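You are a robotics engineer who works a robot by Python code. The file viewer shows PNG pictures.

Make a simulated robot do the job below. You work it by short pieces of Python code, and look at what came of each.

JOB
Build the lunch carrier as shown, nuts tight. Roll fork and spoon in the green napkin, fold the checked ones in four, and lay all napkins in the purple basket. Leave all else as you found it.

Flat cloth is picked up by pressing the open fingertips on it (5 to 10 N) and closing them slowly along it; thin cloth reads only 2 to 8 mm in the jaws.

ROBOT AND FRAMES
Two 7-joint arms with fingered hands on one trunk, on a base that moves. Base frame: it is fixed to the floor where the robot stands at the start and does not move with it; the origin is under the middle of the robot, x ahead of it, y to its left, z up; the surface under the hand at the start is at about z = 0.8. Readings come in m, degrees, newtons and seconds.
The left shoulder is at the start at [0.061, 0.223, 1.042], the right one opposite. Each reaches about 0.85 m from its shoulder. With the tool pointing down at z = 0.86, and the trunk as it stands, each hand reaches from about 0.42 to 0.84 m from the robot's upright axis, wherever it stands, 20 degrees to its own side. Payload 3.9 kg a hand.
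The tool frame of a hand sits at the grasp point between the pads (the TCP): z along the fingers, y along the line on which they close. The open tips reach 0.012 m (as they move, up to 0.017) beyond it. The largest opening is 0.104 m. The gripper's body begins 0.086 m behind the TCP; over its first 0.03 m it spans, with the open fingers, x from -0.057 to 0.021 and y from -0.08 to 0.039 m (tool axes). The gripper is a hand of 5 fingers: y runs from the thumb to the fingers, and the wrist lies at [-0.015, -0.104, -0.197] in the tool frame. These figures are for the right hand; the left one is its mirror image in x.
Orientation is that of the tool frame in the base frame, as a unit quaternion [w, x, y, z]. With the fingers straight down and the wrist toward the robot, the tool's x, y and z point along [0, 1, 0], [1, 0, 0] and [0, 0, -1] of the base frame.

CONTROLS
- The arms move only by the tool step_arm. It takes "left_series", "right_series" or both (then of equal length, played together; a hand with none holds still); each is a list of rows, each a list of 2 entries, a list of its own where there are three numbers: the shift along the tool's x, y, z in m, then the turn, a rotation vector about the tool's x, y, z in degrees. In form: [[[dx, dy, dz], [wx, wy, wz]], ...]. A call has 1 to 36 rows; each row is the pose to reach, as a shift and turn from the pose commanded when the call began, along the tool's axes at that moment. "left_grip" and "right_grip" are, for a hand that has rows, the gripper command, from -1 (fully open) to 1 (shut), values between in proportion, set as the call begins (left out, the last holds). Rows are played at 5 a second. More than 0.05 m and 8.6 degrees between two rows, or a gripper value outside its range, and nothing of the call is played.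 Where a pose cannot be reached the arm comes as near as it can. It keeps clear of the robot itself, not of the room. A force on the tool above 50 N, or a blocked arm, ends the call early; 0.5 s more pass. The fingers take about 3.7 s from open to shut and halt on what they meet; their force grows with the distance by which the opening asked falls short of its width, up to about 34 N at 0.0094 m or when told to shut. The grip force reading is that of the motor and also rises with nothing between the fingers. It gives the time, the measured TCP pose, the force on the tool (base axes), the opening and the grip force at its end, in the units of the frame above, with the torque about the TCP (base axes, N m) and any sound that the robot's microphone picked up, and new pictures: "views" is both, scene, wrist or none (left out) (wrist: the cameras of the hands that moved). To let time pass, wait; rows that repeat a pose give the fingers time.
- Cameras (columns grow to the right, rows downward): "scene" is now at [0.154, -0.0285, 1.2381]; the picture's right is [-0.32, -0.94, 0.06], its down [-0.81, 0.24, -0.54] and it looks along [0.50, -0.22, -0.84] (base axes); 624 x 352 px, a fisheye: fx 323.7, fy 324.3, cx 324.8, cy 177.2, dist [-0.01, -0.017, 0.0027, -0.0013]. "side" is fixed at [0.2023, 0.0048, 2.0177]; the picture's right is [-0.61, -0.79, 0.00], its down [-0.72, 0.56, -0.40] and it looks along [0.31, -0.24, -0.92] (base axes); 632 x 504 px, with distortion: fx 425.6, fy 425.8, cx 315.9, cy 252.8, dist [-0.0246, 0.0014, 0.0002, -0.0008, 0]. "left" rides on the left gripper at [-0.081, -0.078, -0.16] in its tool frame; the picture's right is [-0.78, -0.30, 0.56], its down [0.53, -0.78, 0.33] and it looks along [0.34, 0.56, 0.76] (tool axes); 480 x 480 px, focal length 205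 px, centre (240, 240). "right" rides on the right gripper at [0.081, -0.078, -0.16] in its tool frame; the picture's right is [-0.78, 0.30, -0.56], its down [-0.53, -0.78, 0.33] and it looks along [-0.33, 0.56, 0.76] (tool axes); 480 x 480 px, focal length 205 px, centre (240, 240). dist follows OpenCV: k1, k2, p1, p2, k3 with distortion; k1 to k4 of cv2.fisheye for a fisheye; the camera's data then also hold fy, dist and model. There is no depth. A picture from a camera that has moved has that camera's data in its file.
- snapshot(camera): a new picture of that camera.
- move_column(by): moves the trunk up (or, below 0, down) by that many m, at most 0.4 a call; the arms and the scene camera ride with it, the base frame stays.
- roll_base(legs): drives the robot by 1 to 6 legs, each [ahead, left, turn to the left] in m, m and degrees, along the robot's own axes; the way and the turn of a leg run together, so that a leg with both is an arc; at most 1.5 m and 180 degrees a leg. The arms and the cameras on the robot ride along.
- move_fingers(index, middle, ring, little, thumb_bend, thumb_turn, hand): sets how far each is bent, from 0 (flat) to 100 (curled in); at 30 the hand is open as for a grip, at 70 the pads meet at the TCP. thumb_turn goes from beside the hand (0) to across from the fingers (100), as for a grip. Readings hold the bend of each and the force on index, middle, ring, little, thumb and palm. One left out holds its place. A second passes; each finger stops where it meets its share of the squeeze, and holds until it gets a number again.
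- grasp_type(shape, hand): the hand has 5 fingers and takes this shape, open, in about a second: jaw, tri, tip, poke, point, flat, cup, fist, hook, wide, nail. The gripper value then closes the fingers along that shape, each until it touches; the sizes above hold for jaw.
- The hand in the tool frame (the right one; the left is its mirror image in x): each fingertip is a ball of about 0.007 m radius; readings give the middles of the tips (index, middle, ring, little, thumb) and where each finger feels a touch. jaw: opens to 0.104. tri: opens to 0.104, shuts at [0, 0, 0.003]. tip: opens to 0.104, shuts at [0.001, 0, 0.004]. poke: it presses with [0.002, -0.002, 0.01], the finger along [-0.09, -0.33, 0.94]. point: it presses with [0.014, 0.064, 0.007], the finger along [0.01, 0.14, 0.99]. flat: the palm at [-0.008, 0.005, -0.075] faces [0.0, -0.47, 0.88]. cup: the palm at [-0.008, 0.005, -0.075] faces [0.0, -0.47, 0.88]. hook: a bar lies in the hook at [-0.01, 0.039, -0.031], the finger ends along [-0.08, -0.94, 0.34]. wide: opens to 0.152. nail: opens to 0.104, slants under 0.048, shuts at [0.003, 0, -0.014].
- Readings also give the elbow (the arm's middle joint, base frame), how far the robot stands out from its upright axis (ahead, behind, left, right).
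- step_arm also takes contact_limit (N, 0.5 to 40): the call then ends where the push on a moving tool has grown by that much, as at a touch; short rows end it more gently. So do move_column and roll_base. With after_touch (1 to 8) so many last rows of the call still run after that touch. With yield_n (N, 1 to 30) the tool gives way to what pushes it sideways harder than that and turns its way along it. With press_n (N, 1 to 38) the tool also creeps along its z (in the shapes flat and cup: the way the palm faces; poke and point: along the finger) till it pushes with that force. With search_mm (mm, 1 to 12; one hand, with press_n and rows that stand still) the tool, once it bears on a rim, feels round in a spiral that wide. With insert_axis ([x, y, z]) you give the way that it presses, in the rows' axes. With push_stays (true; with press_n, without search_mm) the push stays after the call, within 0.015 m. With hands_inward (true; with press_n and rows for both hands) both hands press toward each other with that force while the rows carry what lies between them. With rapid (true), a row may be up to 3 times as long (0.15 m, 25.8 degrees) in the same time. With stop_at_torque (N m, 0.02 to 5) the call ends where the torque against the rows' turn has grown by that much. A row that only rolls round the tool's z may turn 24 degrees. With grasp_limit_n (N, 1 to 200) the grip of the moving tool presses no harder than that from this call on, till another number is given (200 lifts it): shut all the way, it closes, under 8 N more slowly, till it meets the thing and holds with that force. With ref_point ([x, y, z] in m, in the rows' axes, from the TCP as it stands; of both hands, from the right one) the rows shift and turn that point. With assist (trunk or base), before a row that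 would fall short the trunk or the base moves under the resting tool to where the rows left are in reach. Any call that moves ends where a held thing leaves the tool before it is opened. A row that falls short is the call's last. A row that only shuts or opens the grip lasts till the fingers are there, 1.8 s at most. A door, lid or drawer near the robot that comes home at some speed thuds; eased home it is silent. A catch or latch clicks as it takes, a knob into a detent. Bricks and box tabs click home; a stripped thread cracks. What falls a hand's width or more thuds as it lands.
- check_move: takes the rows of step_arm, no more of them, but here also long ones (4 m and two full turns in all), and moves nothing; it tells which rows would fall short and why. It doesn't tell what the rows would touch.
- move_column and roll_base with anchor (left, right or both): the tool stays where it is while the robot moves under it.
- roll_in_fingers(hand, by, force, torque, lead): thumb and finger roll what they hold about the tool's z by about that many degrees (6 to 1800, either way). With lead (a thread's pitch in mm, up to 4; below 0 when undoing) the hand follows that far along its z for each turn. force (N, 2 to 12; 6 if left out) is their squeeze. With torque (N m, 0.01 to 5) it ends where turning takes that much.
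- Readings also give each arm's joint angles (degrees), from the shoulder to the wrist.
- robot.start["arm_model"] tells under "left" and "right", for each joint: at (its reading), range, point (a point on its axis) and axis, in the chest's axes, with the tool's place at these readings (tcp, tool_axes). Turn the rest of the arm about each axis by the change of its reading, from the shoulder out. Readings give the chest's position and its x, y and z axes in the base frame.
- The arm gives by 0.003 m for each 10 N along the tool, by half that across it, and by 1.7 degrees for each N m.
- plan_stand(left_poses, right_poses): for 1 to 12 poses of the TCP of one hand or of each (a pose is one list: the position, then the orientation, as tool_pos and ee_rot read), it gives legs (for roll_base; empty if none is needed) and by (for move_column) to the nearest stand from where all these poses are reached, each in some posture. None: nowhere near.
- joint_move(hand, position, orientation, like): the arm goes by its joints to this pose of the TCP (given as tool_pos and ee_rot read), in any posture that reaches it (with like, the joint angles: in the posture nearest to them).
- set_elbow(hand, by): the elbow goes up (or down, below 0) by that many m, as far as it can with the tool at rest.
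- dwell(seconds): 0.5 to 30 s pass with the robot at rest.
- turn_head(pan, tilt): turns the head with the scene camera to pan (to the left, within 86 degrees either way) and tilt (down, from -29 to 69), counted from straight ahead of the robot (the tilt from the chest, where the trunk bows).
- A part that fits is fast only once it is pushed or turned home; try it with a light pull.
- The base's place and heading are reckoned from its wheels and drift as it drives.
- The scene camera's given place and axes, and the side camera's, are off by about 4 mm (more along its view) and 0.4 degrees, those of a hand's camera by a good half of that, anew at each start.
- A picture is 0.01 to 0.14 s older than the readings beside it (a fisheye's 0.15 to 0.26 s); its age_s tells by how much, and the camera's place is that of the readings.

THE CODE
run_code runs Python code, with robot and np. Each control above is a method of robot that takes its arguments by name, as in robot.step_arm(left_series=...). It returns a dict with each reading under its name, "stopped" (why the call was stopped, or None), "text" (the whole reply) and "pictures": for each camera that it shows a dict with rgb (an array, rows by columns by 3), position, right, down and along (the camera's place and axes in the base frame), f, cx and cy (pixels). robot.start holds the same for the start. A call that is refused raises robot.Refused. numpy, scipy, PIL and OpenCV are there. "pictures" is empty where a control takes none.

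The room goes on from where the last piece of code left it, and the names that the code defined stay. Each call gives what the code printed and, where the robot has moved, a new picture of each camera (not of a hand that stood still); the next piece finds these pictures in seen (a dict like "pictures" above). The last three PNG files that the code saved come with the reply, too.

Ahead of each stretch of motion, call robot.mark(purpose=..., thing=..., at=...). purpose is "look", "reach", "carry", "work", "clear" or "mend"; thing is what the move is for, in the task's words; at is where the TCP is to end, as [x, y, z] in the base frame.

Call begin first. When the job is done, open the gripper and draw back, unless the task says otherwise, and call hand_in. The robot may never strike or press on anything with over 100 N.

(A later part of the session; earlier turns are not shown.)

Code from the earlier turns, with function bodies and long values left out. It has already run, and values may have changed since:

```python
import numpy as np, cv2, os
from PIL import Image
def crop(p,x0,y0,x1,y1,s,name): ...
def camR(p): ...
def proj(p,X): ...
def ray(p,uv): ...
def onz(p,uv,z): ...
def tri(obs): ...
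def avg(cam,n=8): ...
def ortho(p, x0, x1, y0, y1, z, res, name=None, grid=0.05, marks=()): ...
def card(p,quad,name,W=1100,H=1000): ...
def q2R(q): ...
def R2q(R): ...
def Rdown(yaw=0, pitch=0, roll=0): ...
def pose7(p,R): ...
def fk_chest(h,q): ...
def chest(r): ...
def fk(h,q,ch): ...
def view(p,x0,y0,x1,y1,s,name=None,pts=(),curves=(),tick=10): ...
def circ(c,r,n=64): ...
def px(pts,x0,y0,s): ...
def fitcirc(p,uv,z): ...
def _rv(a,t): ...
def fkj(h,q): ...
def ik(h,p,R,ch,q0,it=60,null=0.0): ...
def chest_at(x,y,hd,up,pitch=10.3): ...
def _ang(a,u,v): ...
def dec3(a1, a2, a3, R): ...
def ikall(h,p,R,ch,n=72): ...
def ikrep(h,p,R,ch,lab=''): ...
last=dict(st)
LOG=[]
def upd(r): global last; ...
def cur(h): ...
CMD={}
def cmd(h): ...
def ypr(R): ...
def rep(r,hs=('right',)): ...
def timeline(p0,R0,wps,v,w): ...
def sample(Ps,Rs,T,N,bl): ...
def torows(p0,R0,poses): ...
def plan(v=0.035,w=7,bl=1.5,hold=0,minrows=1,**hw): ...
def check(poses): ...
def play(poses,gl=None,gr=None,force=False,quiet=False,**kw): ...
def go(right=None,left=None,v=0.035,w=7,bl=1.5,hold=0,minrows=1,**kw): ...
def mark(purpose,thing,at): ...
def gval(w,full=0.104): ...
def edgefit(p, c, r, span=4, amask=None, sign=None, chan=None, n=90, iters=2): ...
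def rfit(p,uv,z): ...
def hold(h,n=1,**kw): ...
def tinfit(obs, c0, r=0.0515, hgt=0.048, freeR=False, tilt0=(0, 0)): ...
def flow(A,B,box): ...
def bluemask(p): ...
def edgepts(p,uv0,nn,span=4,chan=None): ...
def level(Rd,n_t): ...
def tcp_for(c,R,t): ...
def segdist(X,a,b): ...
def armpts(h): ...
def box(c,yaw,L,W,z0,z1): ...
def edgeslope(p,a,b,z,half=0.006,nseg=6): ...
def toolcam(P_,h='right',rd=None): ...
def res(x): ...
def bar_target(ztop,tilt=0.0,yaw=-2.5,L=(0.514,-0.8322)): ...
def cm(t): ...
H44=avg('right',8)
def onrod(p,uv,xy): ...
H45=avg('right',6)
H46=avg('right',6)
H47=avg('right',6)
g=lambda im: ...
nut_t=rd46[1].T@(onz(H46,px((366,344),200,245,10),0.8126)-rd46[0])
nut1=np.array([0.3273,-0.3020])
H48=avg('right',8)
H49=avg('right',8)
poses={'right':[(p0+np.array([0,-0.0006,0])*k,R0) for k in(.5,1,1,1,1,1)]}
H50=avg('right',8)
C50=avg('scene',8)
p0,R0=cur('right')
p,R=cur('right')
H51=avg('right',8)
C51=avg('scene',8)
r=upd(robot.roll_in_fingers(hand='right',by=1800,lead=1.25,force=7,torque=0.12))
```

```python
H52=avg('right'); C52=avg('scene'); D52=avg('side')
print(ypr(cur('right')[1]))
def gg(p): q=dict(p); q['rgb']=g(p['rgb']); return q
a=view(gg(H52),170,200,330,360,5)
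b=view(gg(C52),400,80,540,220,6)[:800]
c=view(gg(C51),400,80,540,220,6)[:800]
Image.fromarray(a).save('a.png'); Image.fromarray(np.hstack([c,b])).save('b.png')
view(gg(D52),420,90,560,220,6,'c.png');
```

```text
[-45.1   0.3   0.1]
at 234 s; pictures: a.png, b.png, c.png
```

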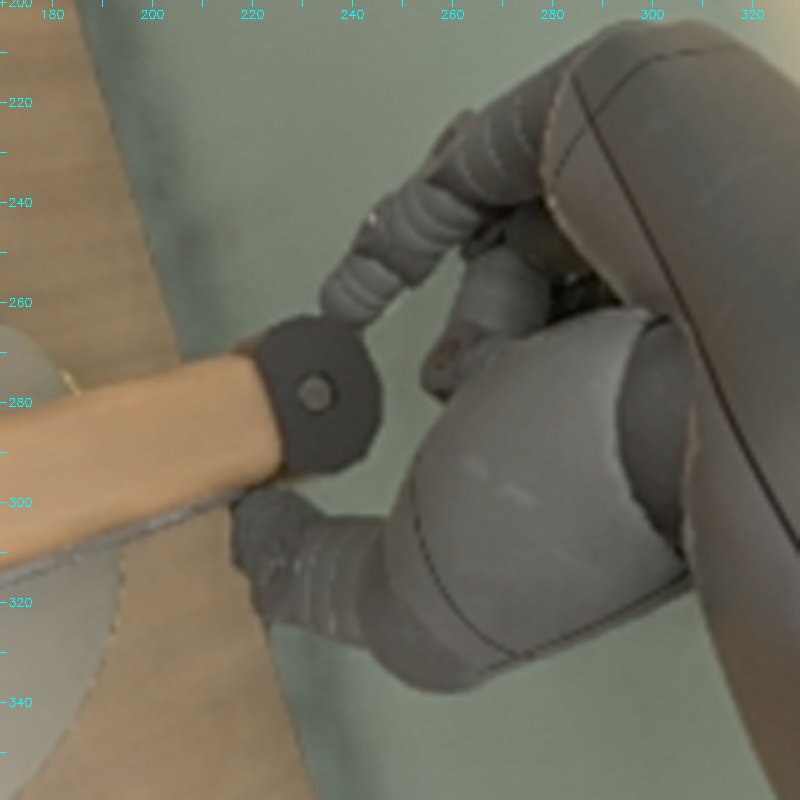

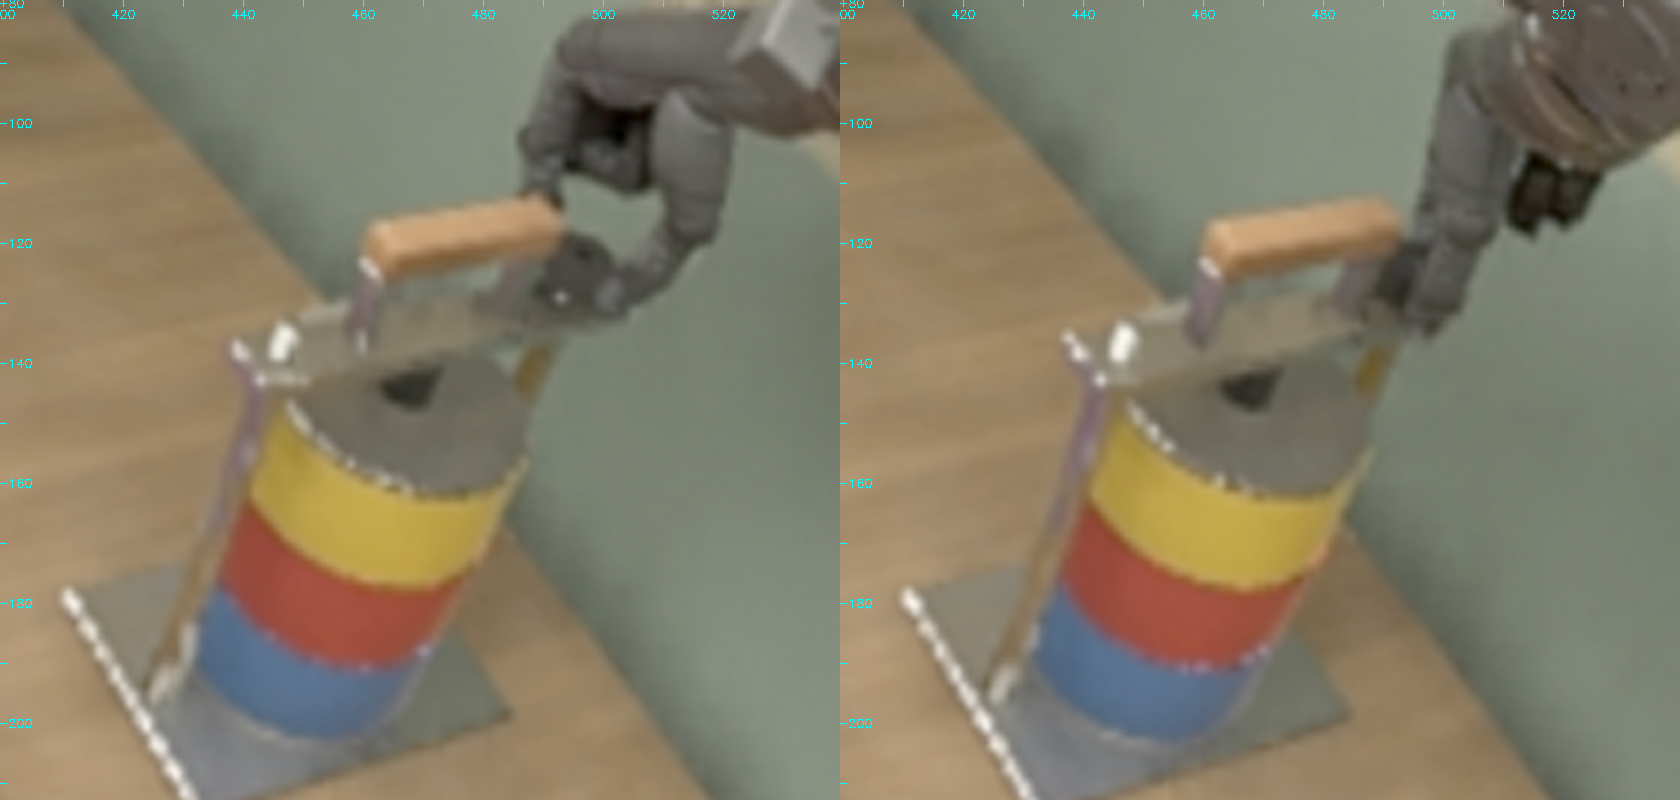

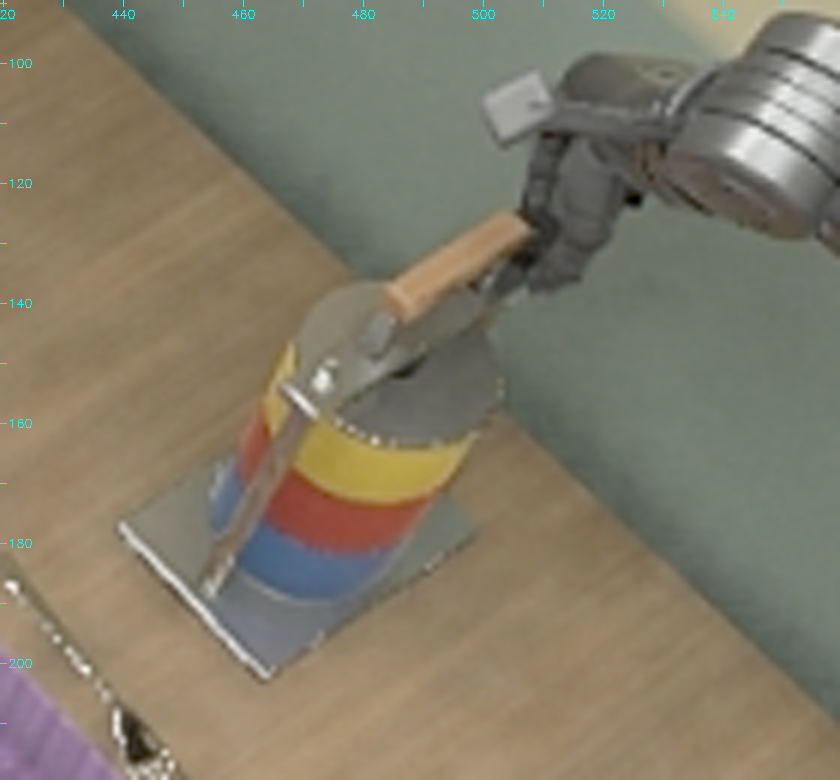

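```python
H52=avg('right',24)
def st_(im,lo,hi): return np.clip((im.astype(float)-lo)/(hi-lo)*255,0,255).astype(np.uint8)
def gs(p,lo=0,hi=110): q=dict(p); q['rgb']=st_(p['rgb'],lo,hi); return q
a=view(gs(H52),205,250,260,305,14)
b=view(gs(H51),205,250,260,305,14)
Image.fromarray(np.hstack([b,a])).save('a.png')
print(H51['position'],H52['position'])
for L in LOG[-6:]: print(L['time'],L['right_tool_pos'],L['right_fingertips'][0],L['right_fingertips'][4])
```

```text
[ 0.4256 -0.8989  1.1671] [ 0.5081 -0.8641  1.1639]
161.5 [0.3571, -0.4062, 0.8423] [-0.0002, 0.018, 0.0039] [0.0005, -0.0208, 0.0029]
167.4 [0.5104, -0.9712, 1.0282] [-0.0002, 0.018, 0.0039] [-0.0014, -0.0199, 0.0033]
169.2 [0.5096, -0.9707, 1.0206] [-0.0002, 0.018, 0.0039] [-0.0014, -0.0199, 0.0033]
170.5 [0.5099, -0.9711, 1.0201] [0.0011, 0.0171, 0.004] [0.0003, -0.02, 0.003]
174.8 [0.5105, -0.9735, 1.008] [0.0011, 0.0171, 0.004] [0.0005, -0.0201, 0.0036]
233.8 [0.5075, -0.9759, 1.0046] [0.0002, 0.025, 0.0037] [-0.0008, -0.0254, 0.0023]
at 234 s; pictures: a.png
```

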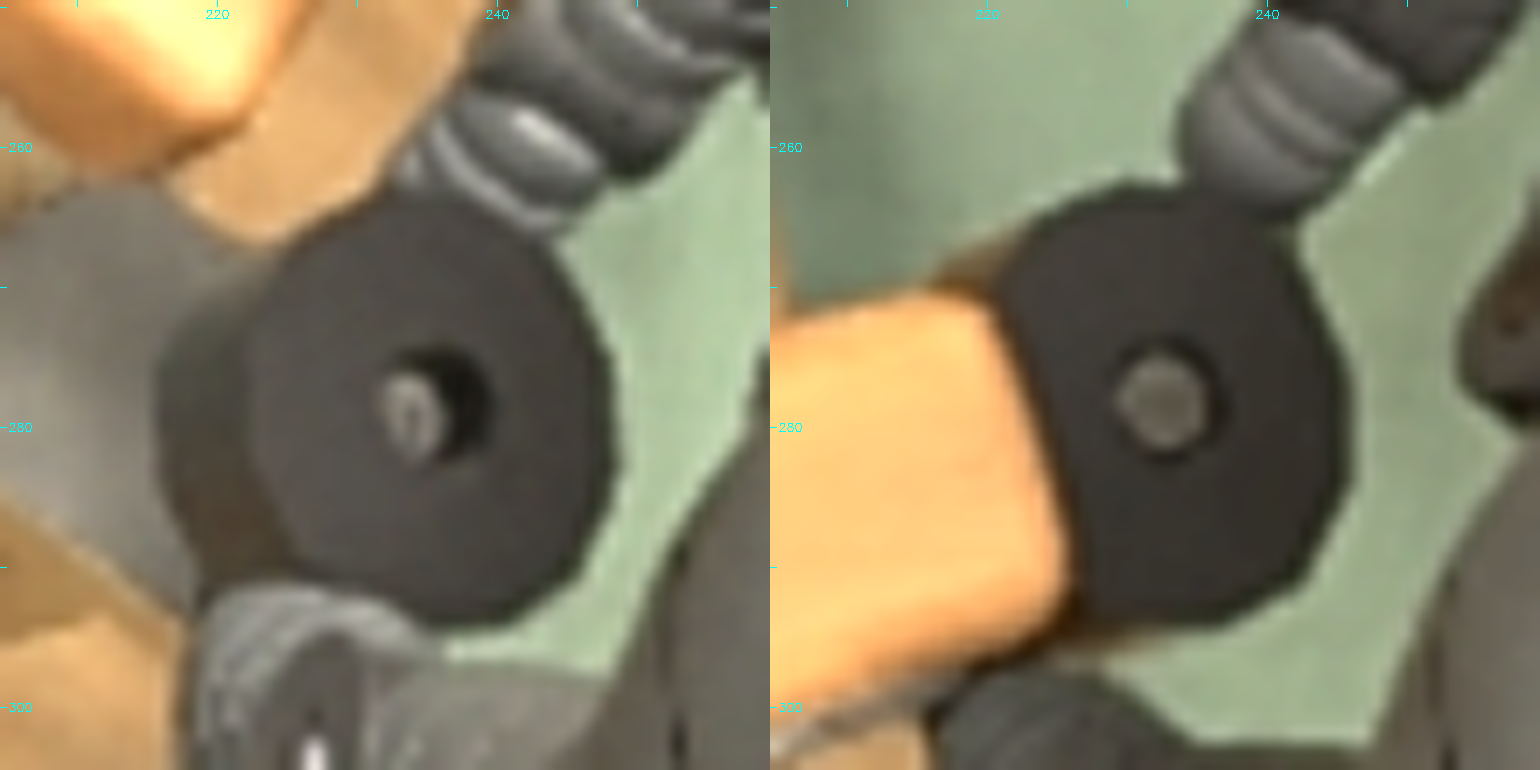

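```python
X,e=tri([(H51,np.array([233.0,279.2])),(H52,np.array([232.4,278.1]))]); print(X,e)
ims=[]
for H in (H48,H49,H50,H51):
    ims.append(view(gs(H),205,250,260,305,8))
Image.fromarray(np.hstack(ims)).save('a.png')
for H in (H48,H49,H50,H51): print(H['position'])
# left stud in H52
a=view(H52,0,310,100,390,9,'b.png')
a=view(gs(H52,0,200),60,270,250,370,6,'c.png')
```

```text
[ 0.5082 -0.9726  1.0049] [array([-0.3, -0. ]), array([ 0.2, -0.2])]
[ 0.4266 -0.8964  1.1877]
[ 0.4256 -0.8959  1.1802]
[ 0.426  -0.8963  1.1796]
[ 0.4256 -0.8989  1.1671]
at 234 s; pictures: a.png, b.png, c.png
```

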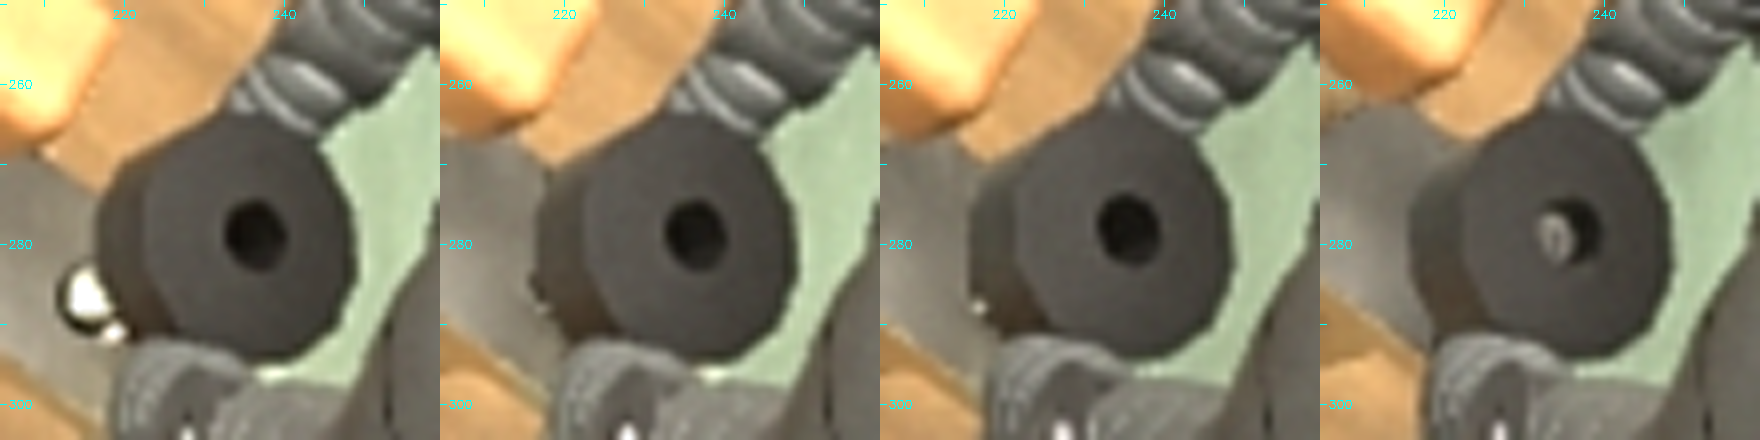

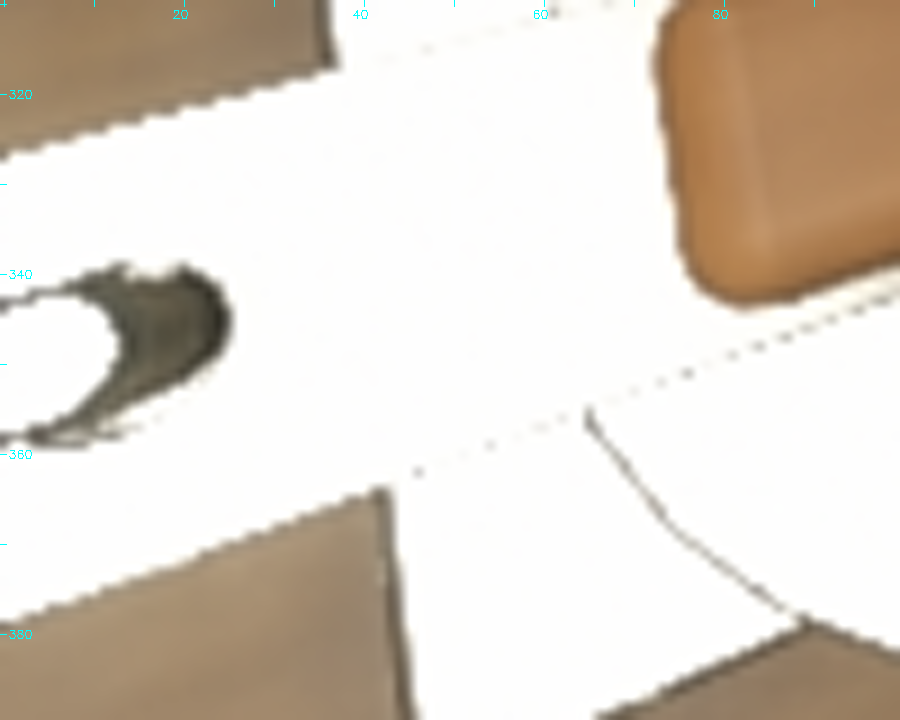

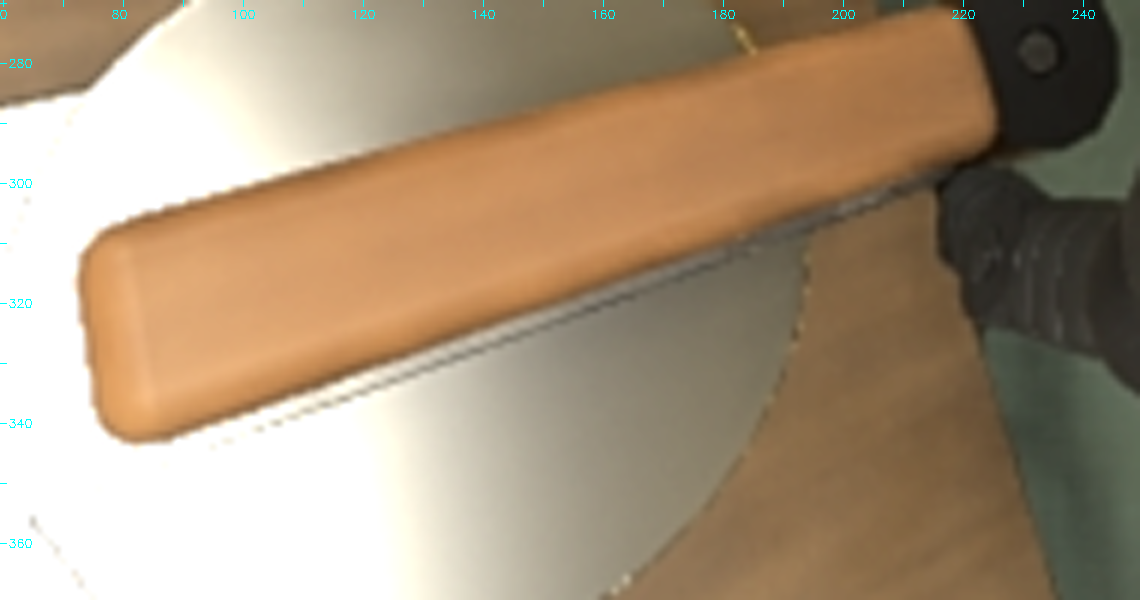

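```python
nutR=np.array([0.509,-0.9728,1.0046])
def on_nut(c,hd,t=(-0.0003,-0.0015,0)):
    R=Rdown(hd); return (np.array(c)-R@np.array(t),R)
mark('work','nut',on_nut(nutR,8)[0])
r=go(right=[on_nut(nutR,-20),on_nut(nutR,8)],w=8.4,gr=gval(0.04))
r=hold('right',1,gr=1,grasp_limit_n=14)
print(r['right_fingertips'],r['right_touch'])
H53=avg('right'); view(gs(H53),195,240,275,320,10,'a.png');
```

```text
t 236.0 stopped: None
   * right joints allow a turn about the tool's z of : [190.0, -80.0]
  right [0.5104, -0.9725, 1.005] ypr [ 8.1 -0.2  0. ] F [-0.3, -0.4, -0.1] M [0.06, -0.06, 0.01] w 0.0402 gf 0.0
     ff [0.0, 0.1, 0.1, 0.1, 0.1, 0.1] q [70.5, 90.7, -69.6, 85.3, 100.2, -54.0, -16.8] elb [0.111, -0.953, 1.205]
t 237.7 stopped: None
   * left_mean force : [-0.15, 0.12, -0.01]
   * right_mean force : [-0.71, -0.25, -0.08]
   * right_touch : [[0.0009, 0.0147, 0.0026], None, None, None, [0.001, -0.0155, 0.0032]]
   * right joints allow a turn about the tool's z of : [190.0, -80.0]
  right [0.51, -0.9726, 1.0045] ypr [ 7.9 -0.2  0. ] F [-1.6, -0.1, 0.0] M [0.04, -0.06, -0.02] w 0.0261 gf 14.0
     ff [11.4, 0.0, 0.1, 0.0, 12.4, 0.0] q [70.4, 90.8, -69.6, 85.4, 100.1, -53.9, -16.5] elb [0.111, -0.953, 1.205]
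[[0.0, 0.018, 0.0029], [-0.008, -0.0029, -0.0543], [-0.0241, -0.0068, -0.0612], [-0.0358, -0.0084, -0.0671], [-0.0003, -0.0206, 0.003]] [[0.0009, 0.0147, 0.0026], None, None, None, [0.001, -0.0155, 0.0032]]
at 238 s; pictures: scene, right, side, a.png
```

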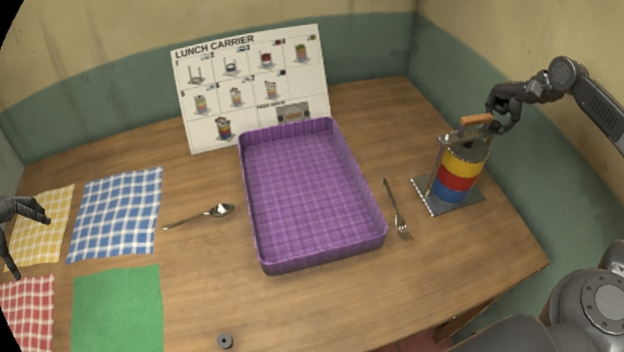

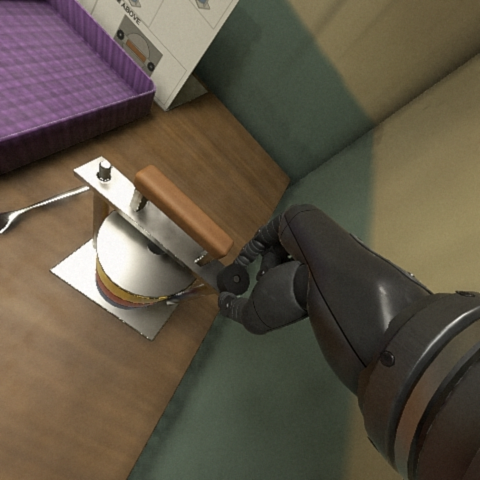

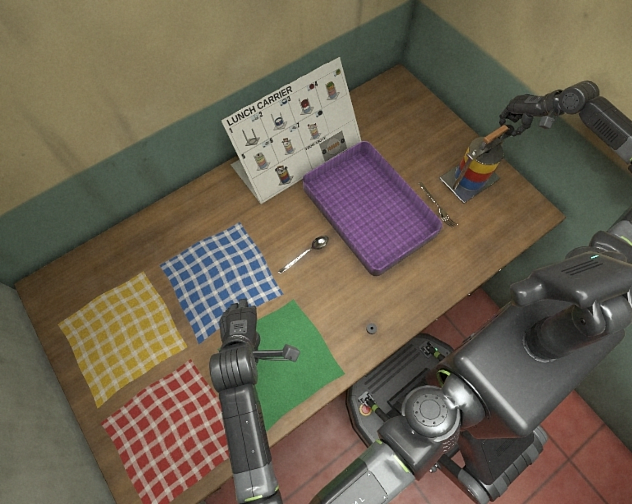

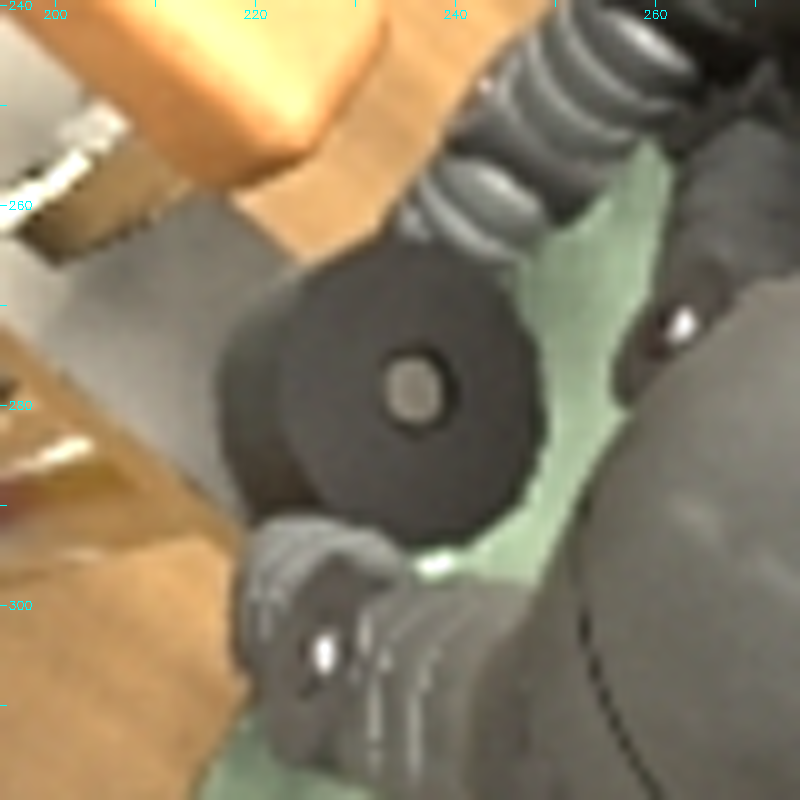

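```python
H53=avg('right',20)
view(H53,70,145,150,215,12,'a.png')
uv=np.array([104.5,164.0])
print(onz(H53,uv,1.005), onz(H53,uv,1.008))
```

```text
[ 0.5144 -0.831   1.005 ] [ 0.5126 -0.8324  1.008 ]
at 238 s; pictures: a.png
```

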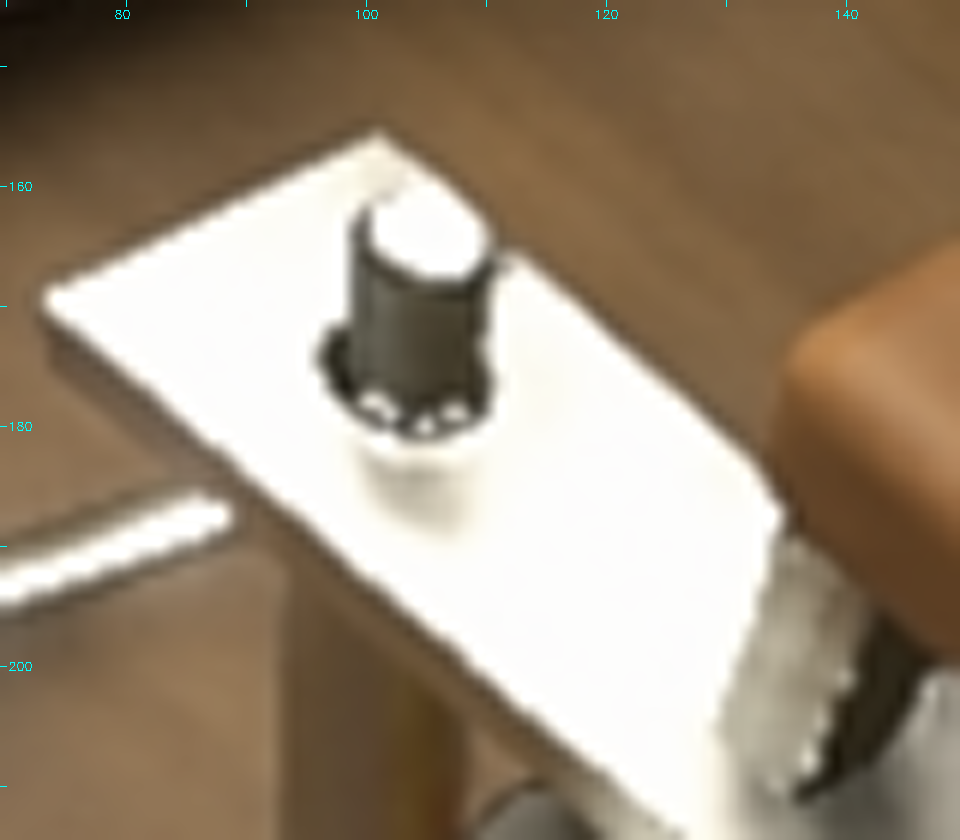

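```python
top=onz(H53,np.array([105.0,163.3]),1.006); print(top)
for dz in (0.008,0.010,0.012,0.014,0.016,0.018): print(dz,proj(H53,top-[0,0,dz]))
view(H53,85,150,125,190,20,'a.png',curves=[circ(top,0.004),circ(top-[0,0,.012],0.0053),circ(top-[0,0,.012],0.004)]);
# bar's corners triangulated between H52/H53 not seen; use bar edges
```

```text
[ 0.5145 -0.8312  1.006 ]
0.008 [104.461 169.459]
0.01 [104.3325 170.9277]
0.012 [104.2063 172.3696]
0.014 [104.0824 173.7854]
0.016 [103.9607 175.1758]
0.018 [103.8412 176.5415]
at 238 s; pictures: a.png
```

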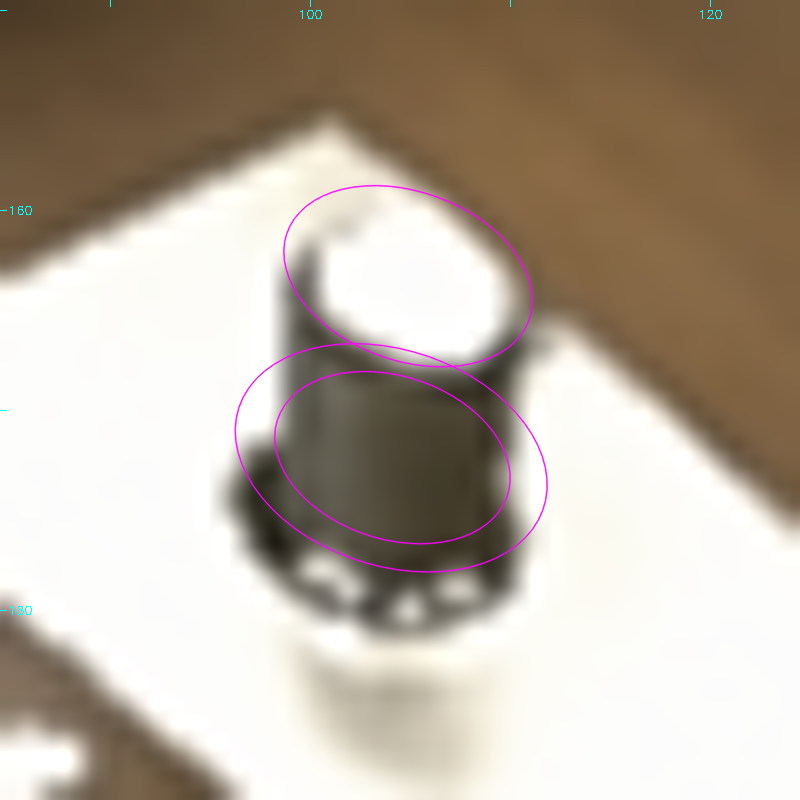

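```python
nutR=np.array([0.509,-0.9727,1.0048])
poses={'right':[on_nut(nutR,h) for h in np.arange(2,-35,-6)]}
poses['right']+= [poses['right'][-1]]*0
r=play(poses,stop_at_torque=0.2)
print(r['right_fingertips'],r['right_touch'])
H54=avg('right'); view(gs(H54),195,240,275,320,10,'a.png');
```

```text
t 239.6 stopped: stopped in row 6 (right hand): the torque grew by the amount asked; the commanded pose is now the measured one
   * right_touch : [[-0.0014, 0.0125, 0.0034], None, None, None, [-0.0031, -0.0149, 0.0014]]
   * right joints allow a turn about the tool's z of : [160.0, -110.0]
   * stopped in row 6 (right hand) : the torque grew by the amount asked; the commanded pose is now the measured one
  right [0.5107, -0.973, 1.0047] ypr [-18.7   0.2   0.1] F [0.0, 0.7, 0.1] M [0.02, -0.07, 0.21] w 0.0246 gf 14.1
     ff [14.5, 0.1, 0.0, 0.0, 14.1, 0.0] q [68.5, 92.0, -68.3, 95.7, 74.4, -55.1, 27.8] elb [0.104, -0.953, 1.207]
[[0.0001, 0.017, 0.0027], [-0.0081, -0.0018, -0.0593], [-0.0252, -0.0039, -0.066], [-0.0367, -0.0054, -0.0713], [-0.0031, -0.0195, 0.0014]] [[-0.0014, 0.0125, 0.0034], None, None, None, [-0.0031, -0.0149, 0.0014]]
at 240 s; pictures: scene, right, side, a.png
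```

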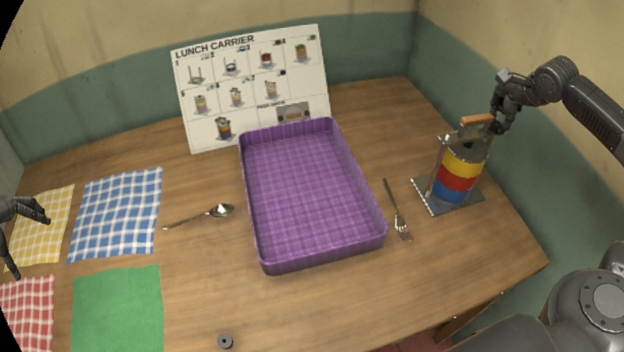

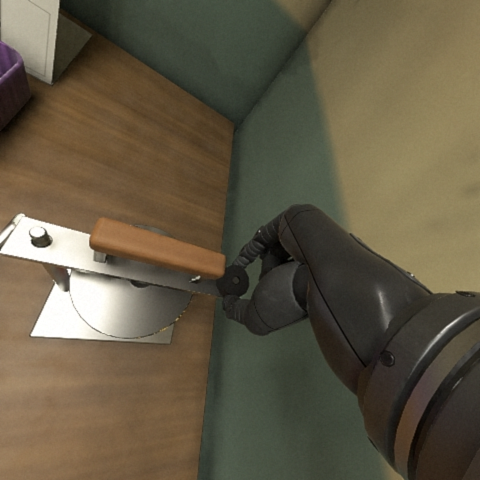

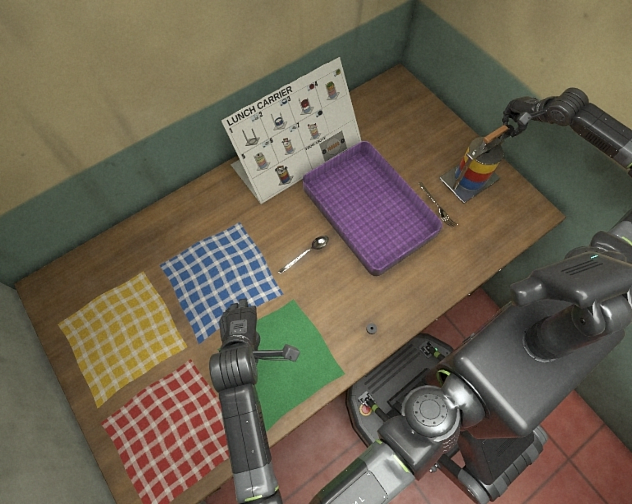

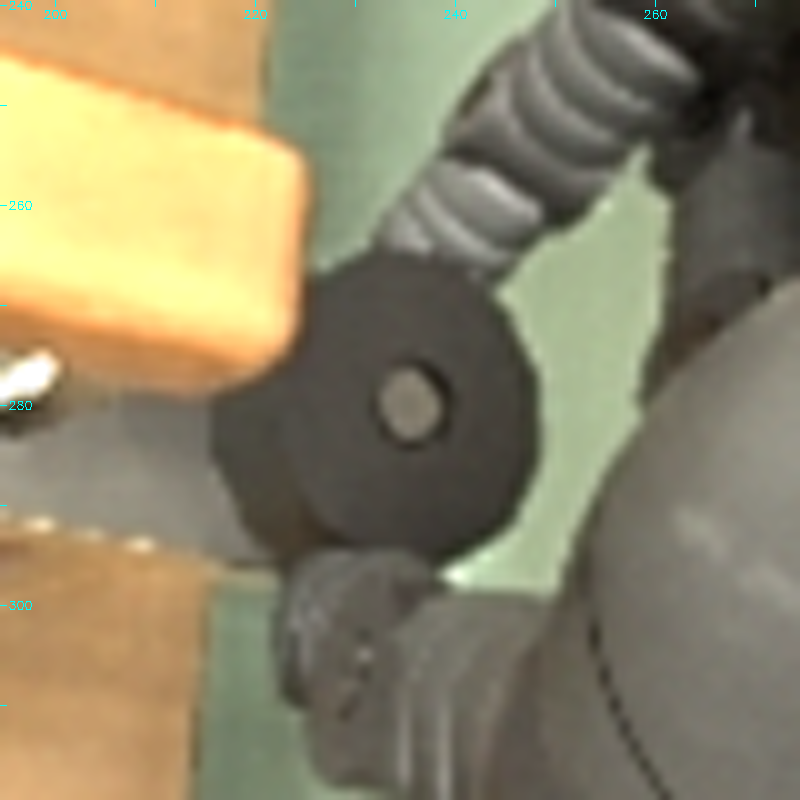

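```python
H54=avg('right',20)
view(H54,0,200,80,280,11,'a.png')
view(gs(H54,0,160),150,235,260,315,11,'b.png')
view(gs(H53,0,160),165,220,265,315,10,'c.png');
```

```text
at 240 s; pictures: a.png, b.png, c.png
```

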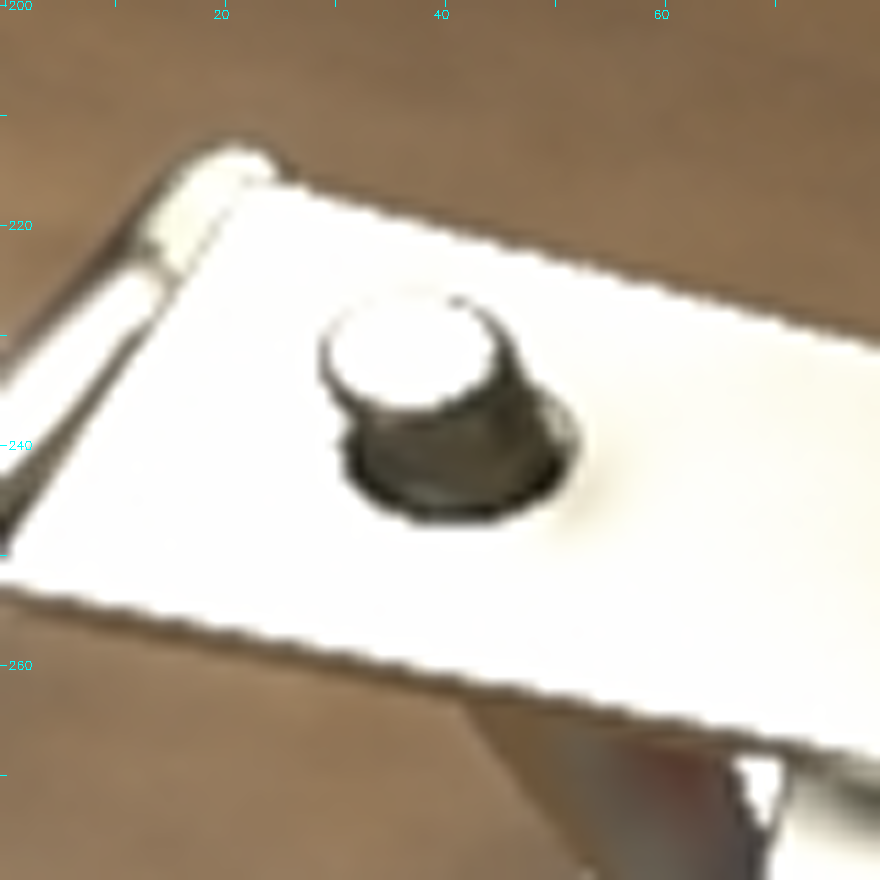

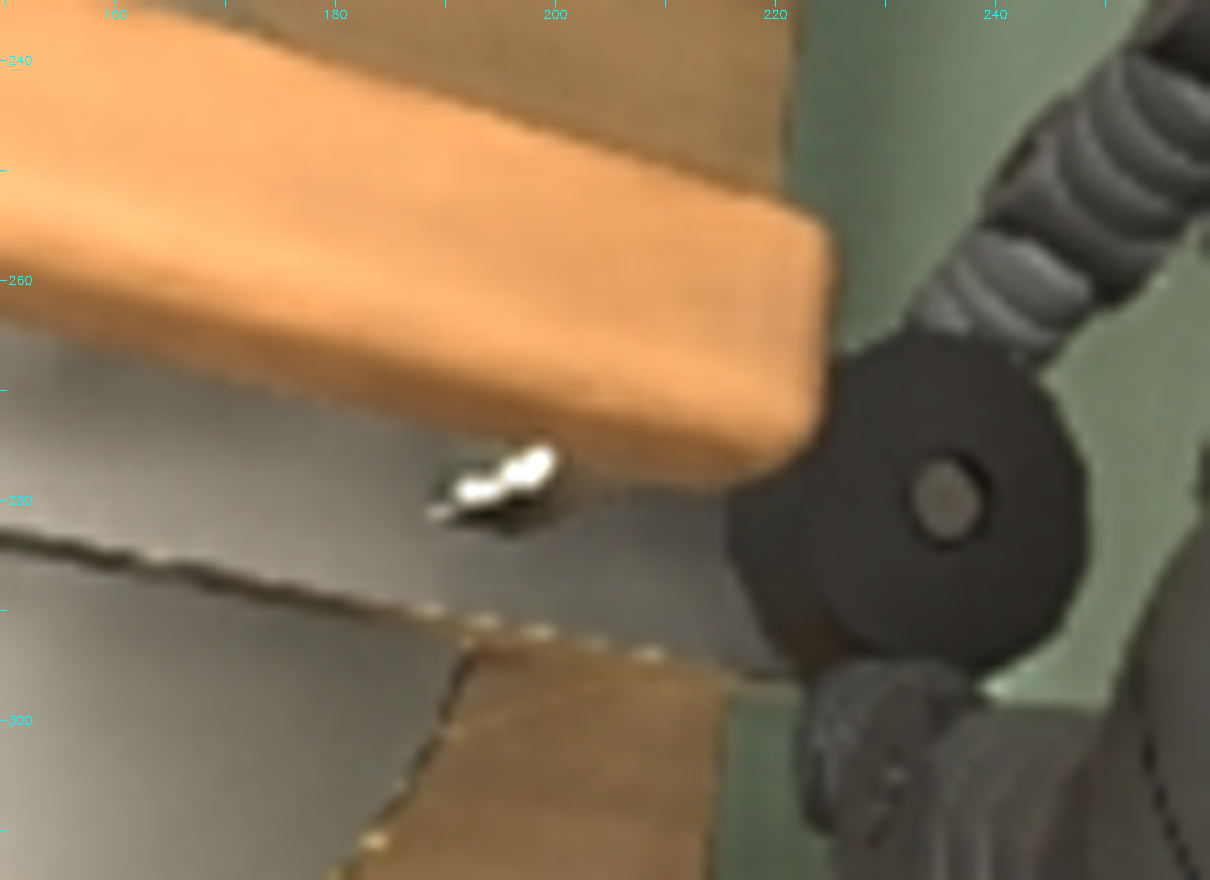

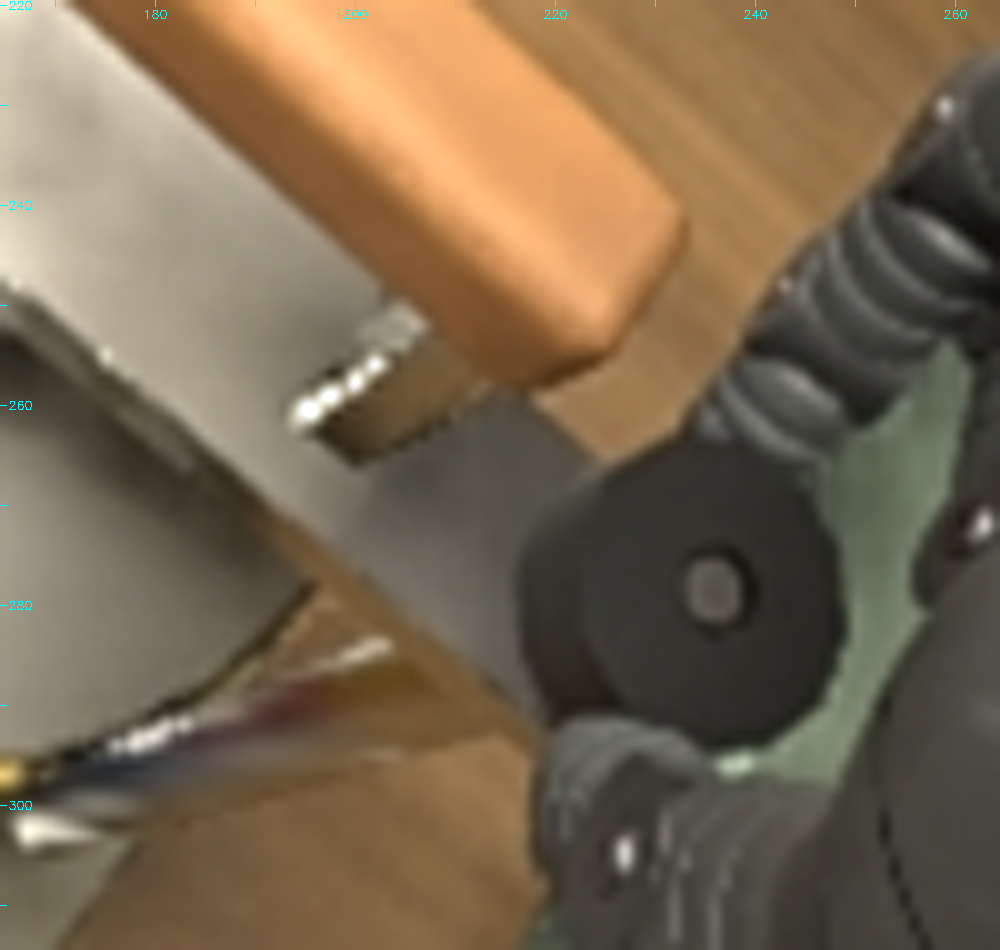

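```python
A=np.array
SR,e=tri([(H53,A([235.8,278.3])),(H54,A([235.3,279.7])),(H52,A([232.4,278.1])),(H51,A([233.0,279.2]))]); print('SR',SR,e)
SL,e=tri([(H53,A([105.0,163.3])),(H54,A([37.0,231.2]))]); print('SL',SL,e)
HL,e=tri([(H53,A([103.3,175.7])),(H54,A([41.4,240.4]))]); print('hole L',HL,e)
C1,e=tri([(H53,A([101.0,155.6])),(H54,A([22.7,215.3]))]); print('corner',C1,e)
# bar edges in H53 at trial heights; offset from the line of the studs
d=(SL-SR)[:2]; d/=np.linalg.norm(d); n=A([d[1],-d[0]])
def off(p,uv,z):
    X=onz(p,A(uv),z); return np.round([(X[:2]-SR[:2])@d,(X[:2]-SR[:2])@n],4)
for z in (0.987,0.989,0.991,0.993,0.995):
    print(z,'far',off(H53,[218,259.5],z),off(H53,[225,265.5],z),off(H53,[101,155.6],z),off(H53,[134,186],z),'near',off(H53,[73.3,169.3],z),off(H53,[165,247.5],z),off(H53,[190,269.5],z),off(H53,[218,292],z),'H54 near',off(H54,[0,252.7],z),off(H54,[150,282.5],z),off(H54,[209,293.6],z))
view(gs(H53,0,160),165,220,265,315,10,'c.png',curves=[circ(SR+[0,0,0.0008],0.015),circ(SR+[0,0,-0.0112],0.015)]);
```

```text
SR [ 0.5083 -0.9726  1.0051] [array([-0.3,  0.1]), array([0.1, 0.1]), array([ 0.3, -0.3]), array([-0.1, -0.1])]
SL [ 0.514  -0.8315  1.0067] [array([-0.2, -0. ]), array([ 0.3, -0.1])]
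hole L [ 0.5144 -0.8308  0.9889] [array([-0., -0.]), array([ 0.1, -0. ])]
corner [ 0.5287 -0.8162  0.9879] [array([0.3, 0.1]), array([-0.4,  0.1])]
0.987 far [0.0194 0.0134] [0.0097 0.0135] [0.1577 0.0144] [0.1223 0.0133] near [ 0.1578 -0.0114] [ 0.0656 -0.0129] [ 0.036  -0.0139] [ 0.0014 -0.0134] H54 near [ 0.1568 -0.0122] [ 0.0692 -0.013 ] [ 0.0164 -0.013 ]
0.989 far [0.02   0.0122] [0.0104 0.0123] [0.1567 0.0132] [0.1217 0.0121] near [ 0.1567 -0.0123] [ 0.0656 -0.0138] [ 0.0363 -0.0147] [ 0.0021 -0.0143] H54 near [ 0.1562 -0.0126] [ 0.0696 -0.0135] [ 0.0173 -0.0134]
0.991 far [0.0205 0.011 ] [0.011  0.0111] [0.1556 0.0121] [0.121 0.011] near [ 0.1557 -0.0132] [ 0.0656 -0.0146] [ 0.0366 -0.0156] [ 0.0028 -0.0151] H54 near [ 0.1555 -0.0131] [ 0.0699 -0.0139] [ 0.0182 -0.0138]
0.993 far [0.021  0.0099] [0.0116 0.01  ] [0.1546 0.0109] [0.1204 0.0098] near [ 0.1546 -0.0141] [ 0.0656 -0.0155] [ 0.0369 -0.0165] [ 0.0035 -0.016 ] H54 near [ 0.1548 -0.0135] [ 0.0702 -0.0143] [ 0.0192 -0.0143]
0.995 far [0.0215 0.0087] [0.0122 0.0088] [0.1535 0.0097] [0.1197 0.0087] near [ 0.1536 -0.0149] [ 0.0656 -0.0164] [ 0.0373 -0.0173] [ 0.0042 -0.0169] H54 near [ 0.1542 -0.0139] [ 0.0705 -0.0147] [ 0.0201 -0.0147]
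at 240 s; pictures: c.png
```

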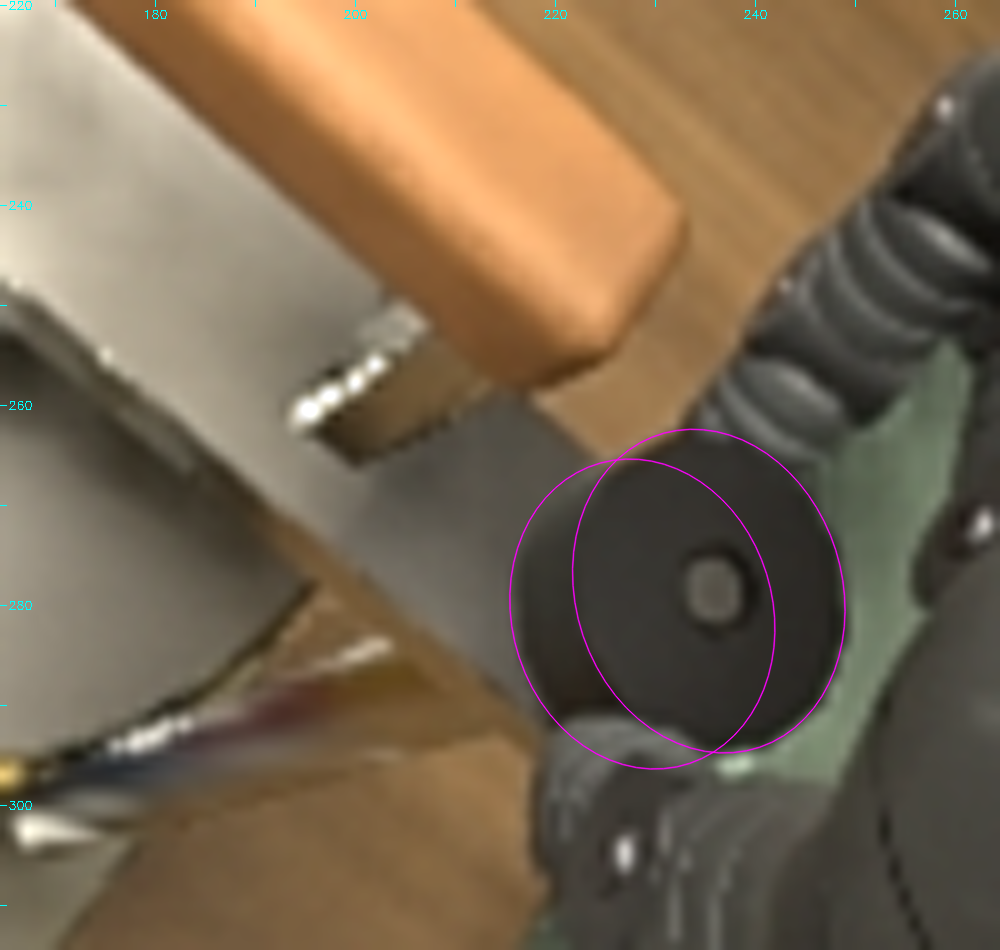

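```python
names=[k for k,v in globals().items() if isinstance(v,dict) and 'rgb' in v and k[0]=='H']
n2=A([0.3273,-0.3020,0.81]); print(nut1)
rows=[]
for k in names:
    p=globals()[k]
    for lab,N in (('n1',np.r_[nut1[:2],0.81]),('n2',n2)):
        v=N-p['position']; dd=v@np.array(p['along']); u=proj(p,N)
        if dd>0 and np.linalg.norm(v)<0.45 and (u>12).all() and (u<468).all():
            rows.append((k,lab,round(np.linalg.norm(v),3),np.round(u),round(np.degrees(np.arccos(-v[2]/np.linalg.norm(v))))))
for x in rows: print(x)
```

```text
[ 0.3273 -0.302 ]
('H32', 'n1', np.float64(0.242), array([ 74., 464.]), 22)
('H32', 'n2', np.float64(0.242), array([ 74., 464.]), 22)
('H44', 'n1', np.float64(0.213), array([114., 231.]), 22)
('H44', 'n2', np.float64(0.213), array([114., 231.]), 22)
('H45', 'n1', np.float64(0.179), array([118., 218.]), 25)
('H45', 'n2', np.float64(0.179), array([118., 218.]), 25)
('H46', 'n1', np.float64(0.179), array([118., 218.]), 25)
('H46', 'n2', np.float64(0.179), array([118., 218.]), 25)
('H47', 'n1', np.float64(0.206), array([115., 232.]), 22)
('H47', 'n2', np.float64(0.206), array([115., 232.]), 22)
at 240 s; pictures: none, as the robot has not moved
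```

```python
ims=[]
for H in (H44,H45,H46,H47):
    ims.append(view(gs(H,0,150),85,190,275,310,4))
Image.fromarray(np.vstack([np.hstack(ims[:2]),np.hstack(ims[2:])])).save('a.png')
view(gs(H45,0,150),90,190,150,250,14,'b.png',curves=[circ([0.3273-0.002,-0.302,0.8126],0.015),circ([0.3273-0.002,-0.302,0.8006],0.015)])
print([H['position'] for H in (H44,H45,H46,H47)])
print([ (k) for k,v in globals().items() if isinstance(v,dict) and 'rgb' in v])
```

```text
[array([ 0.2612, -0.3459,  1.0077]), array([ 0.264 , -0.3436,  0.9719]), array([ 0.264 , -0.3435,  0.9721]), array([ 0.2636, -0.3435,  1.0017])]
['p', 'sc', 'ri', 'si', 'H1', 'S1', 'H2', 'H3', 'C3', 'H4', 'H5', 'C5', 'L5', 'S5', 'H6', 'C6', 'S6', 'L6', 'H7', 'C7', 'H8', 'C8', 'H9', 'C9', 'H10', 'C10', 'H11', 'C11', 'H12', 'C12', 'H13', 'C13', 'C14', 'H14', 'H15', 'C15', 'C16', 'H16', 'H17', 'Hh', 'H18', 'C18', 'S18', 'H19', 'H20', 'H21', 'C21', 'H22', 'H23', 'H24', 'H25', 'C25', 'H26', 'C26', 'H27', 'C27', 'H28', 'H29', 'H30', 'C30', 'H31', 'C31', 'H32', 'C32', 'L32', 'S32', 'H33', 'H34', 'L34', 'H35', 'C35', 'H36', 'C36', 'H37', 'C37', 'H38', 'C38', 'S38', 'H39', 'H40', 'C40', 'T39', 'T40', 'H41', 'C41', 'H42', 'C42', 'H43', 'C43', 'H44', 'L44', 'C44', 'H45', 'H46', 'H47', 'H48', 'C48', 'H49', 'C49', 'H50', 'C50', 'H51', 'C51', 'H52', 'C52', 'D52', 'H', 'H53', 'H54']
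at 240 s; pictures: a.png, b.png
```

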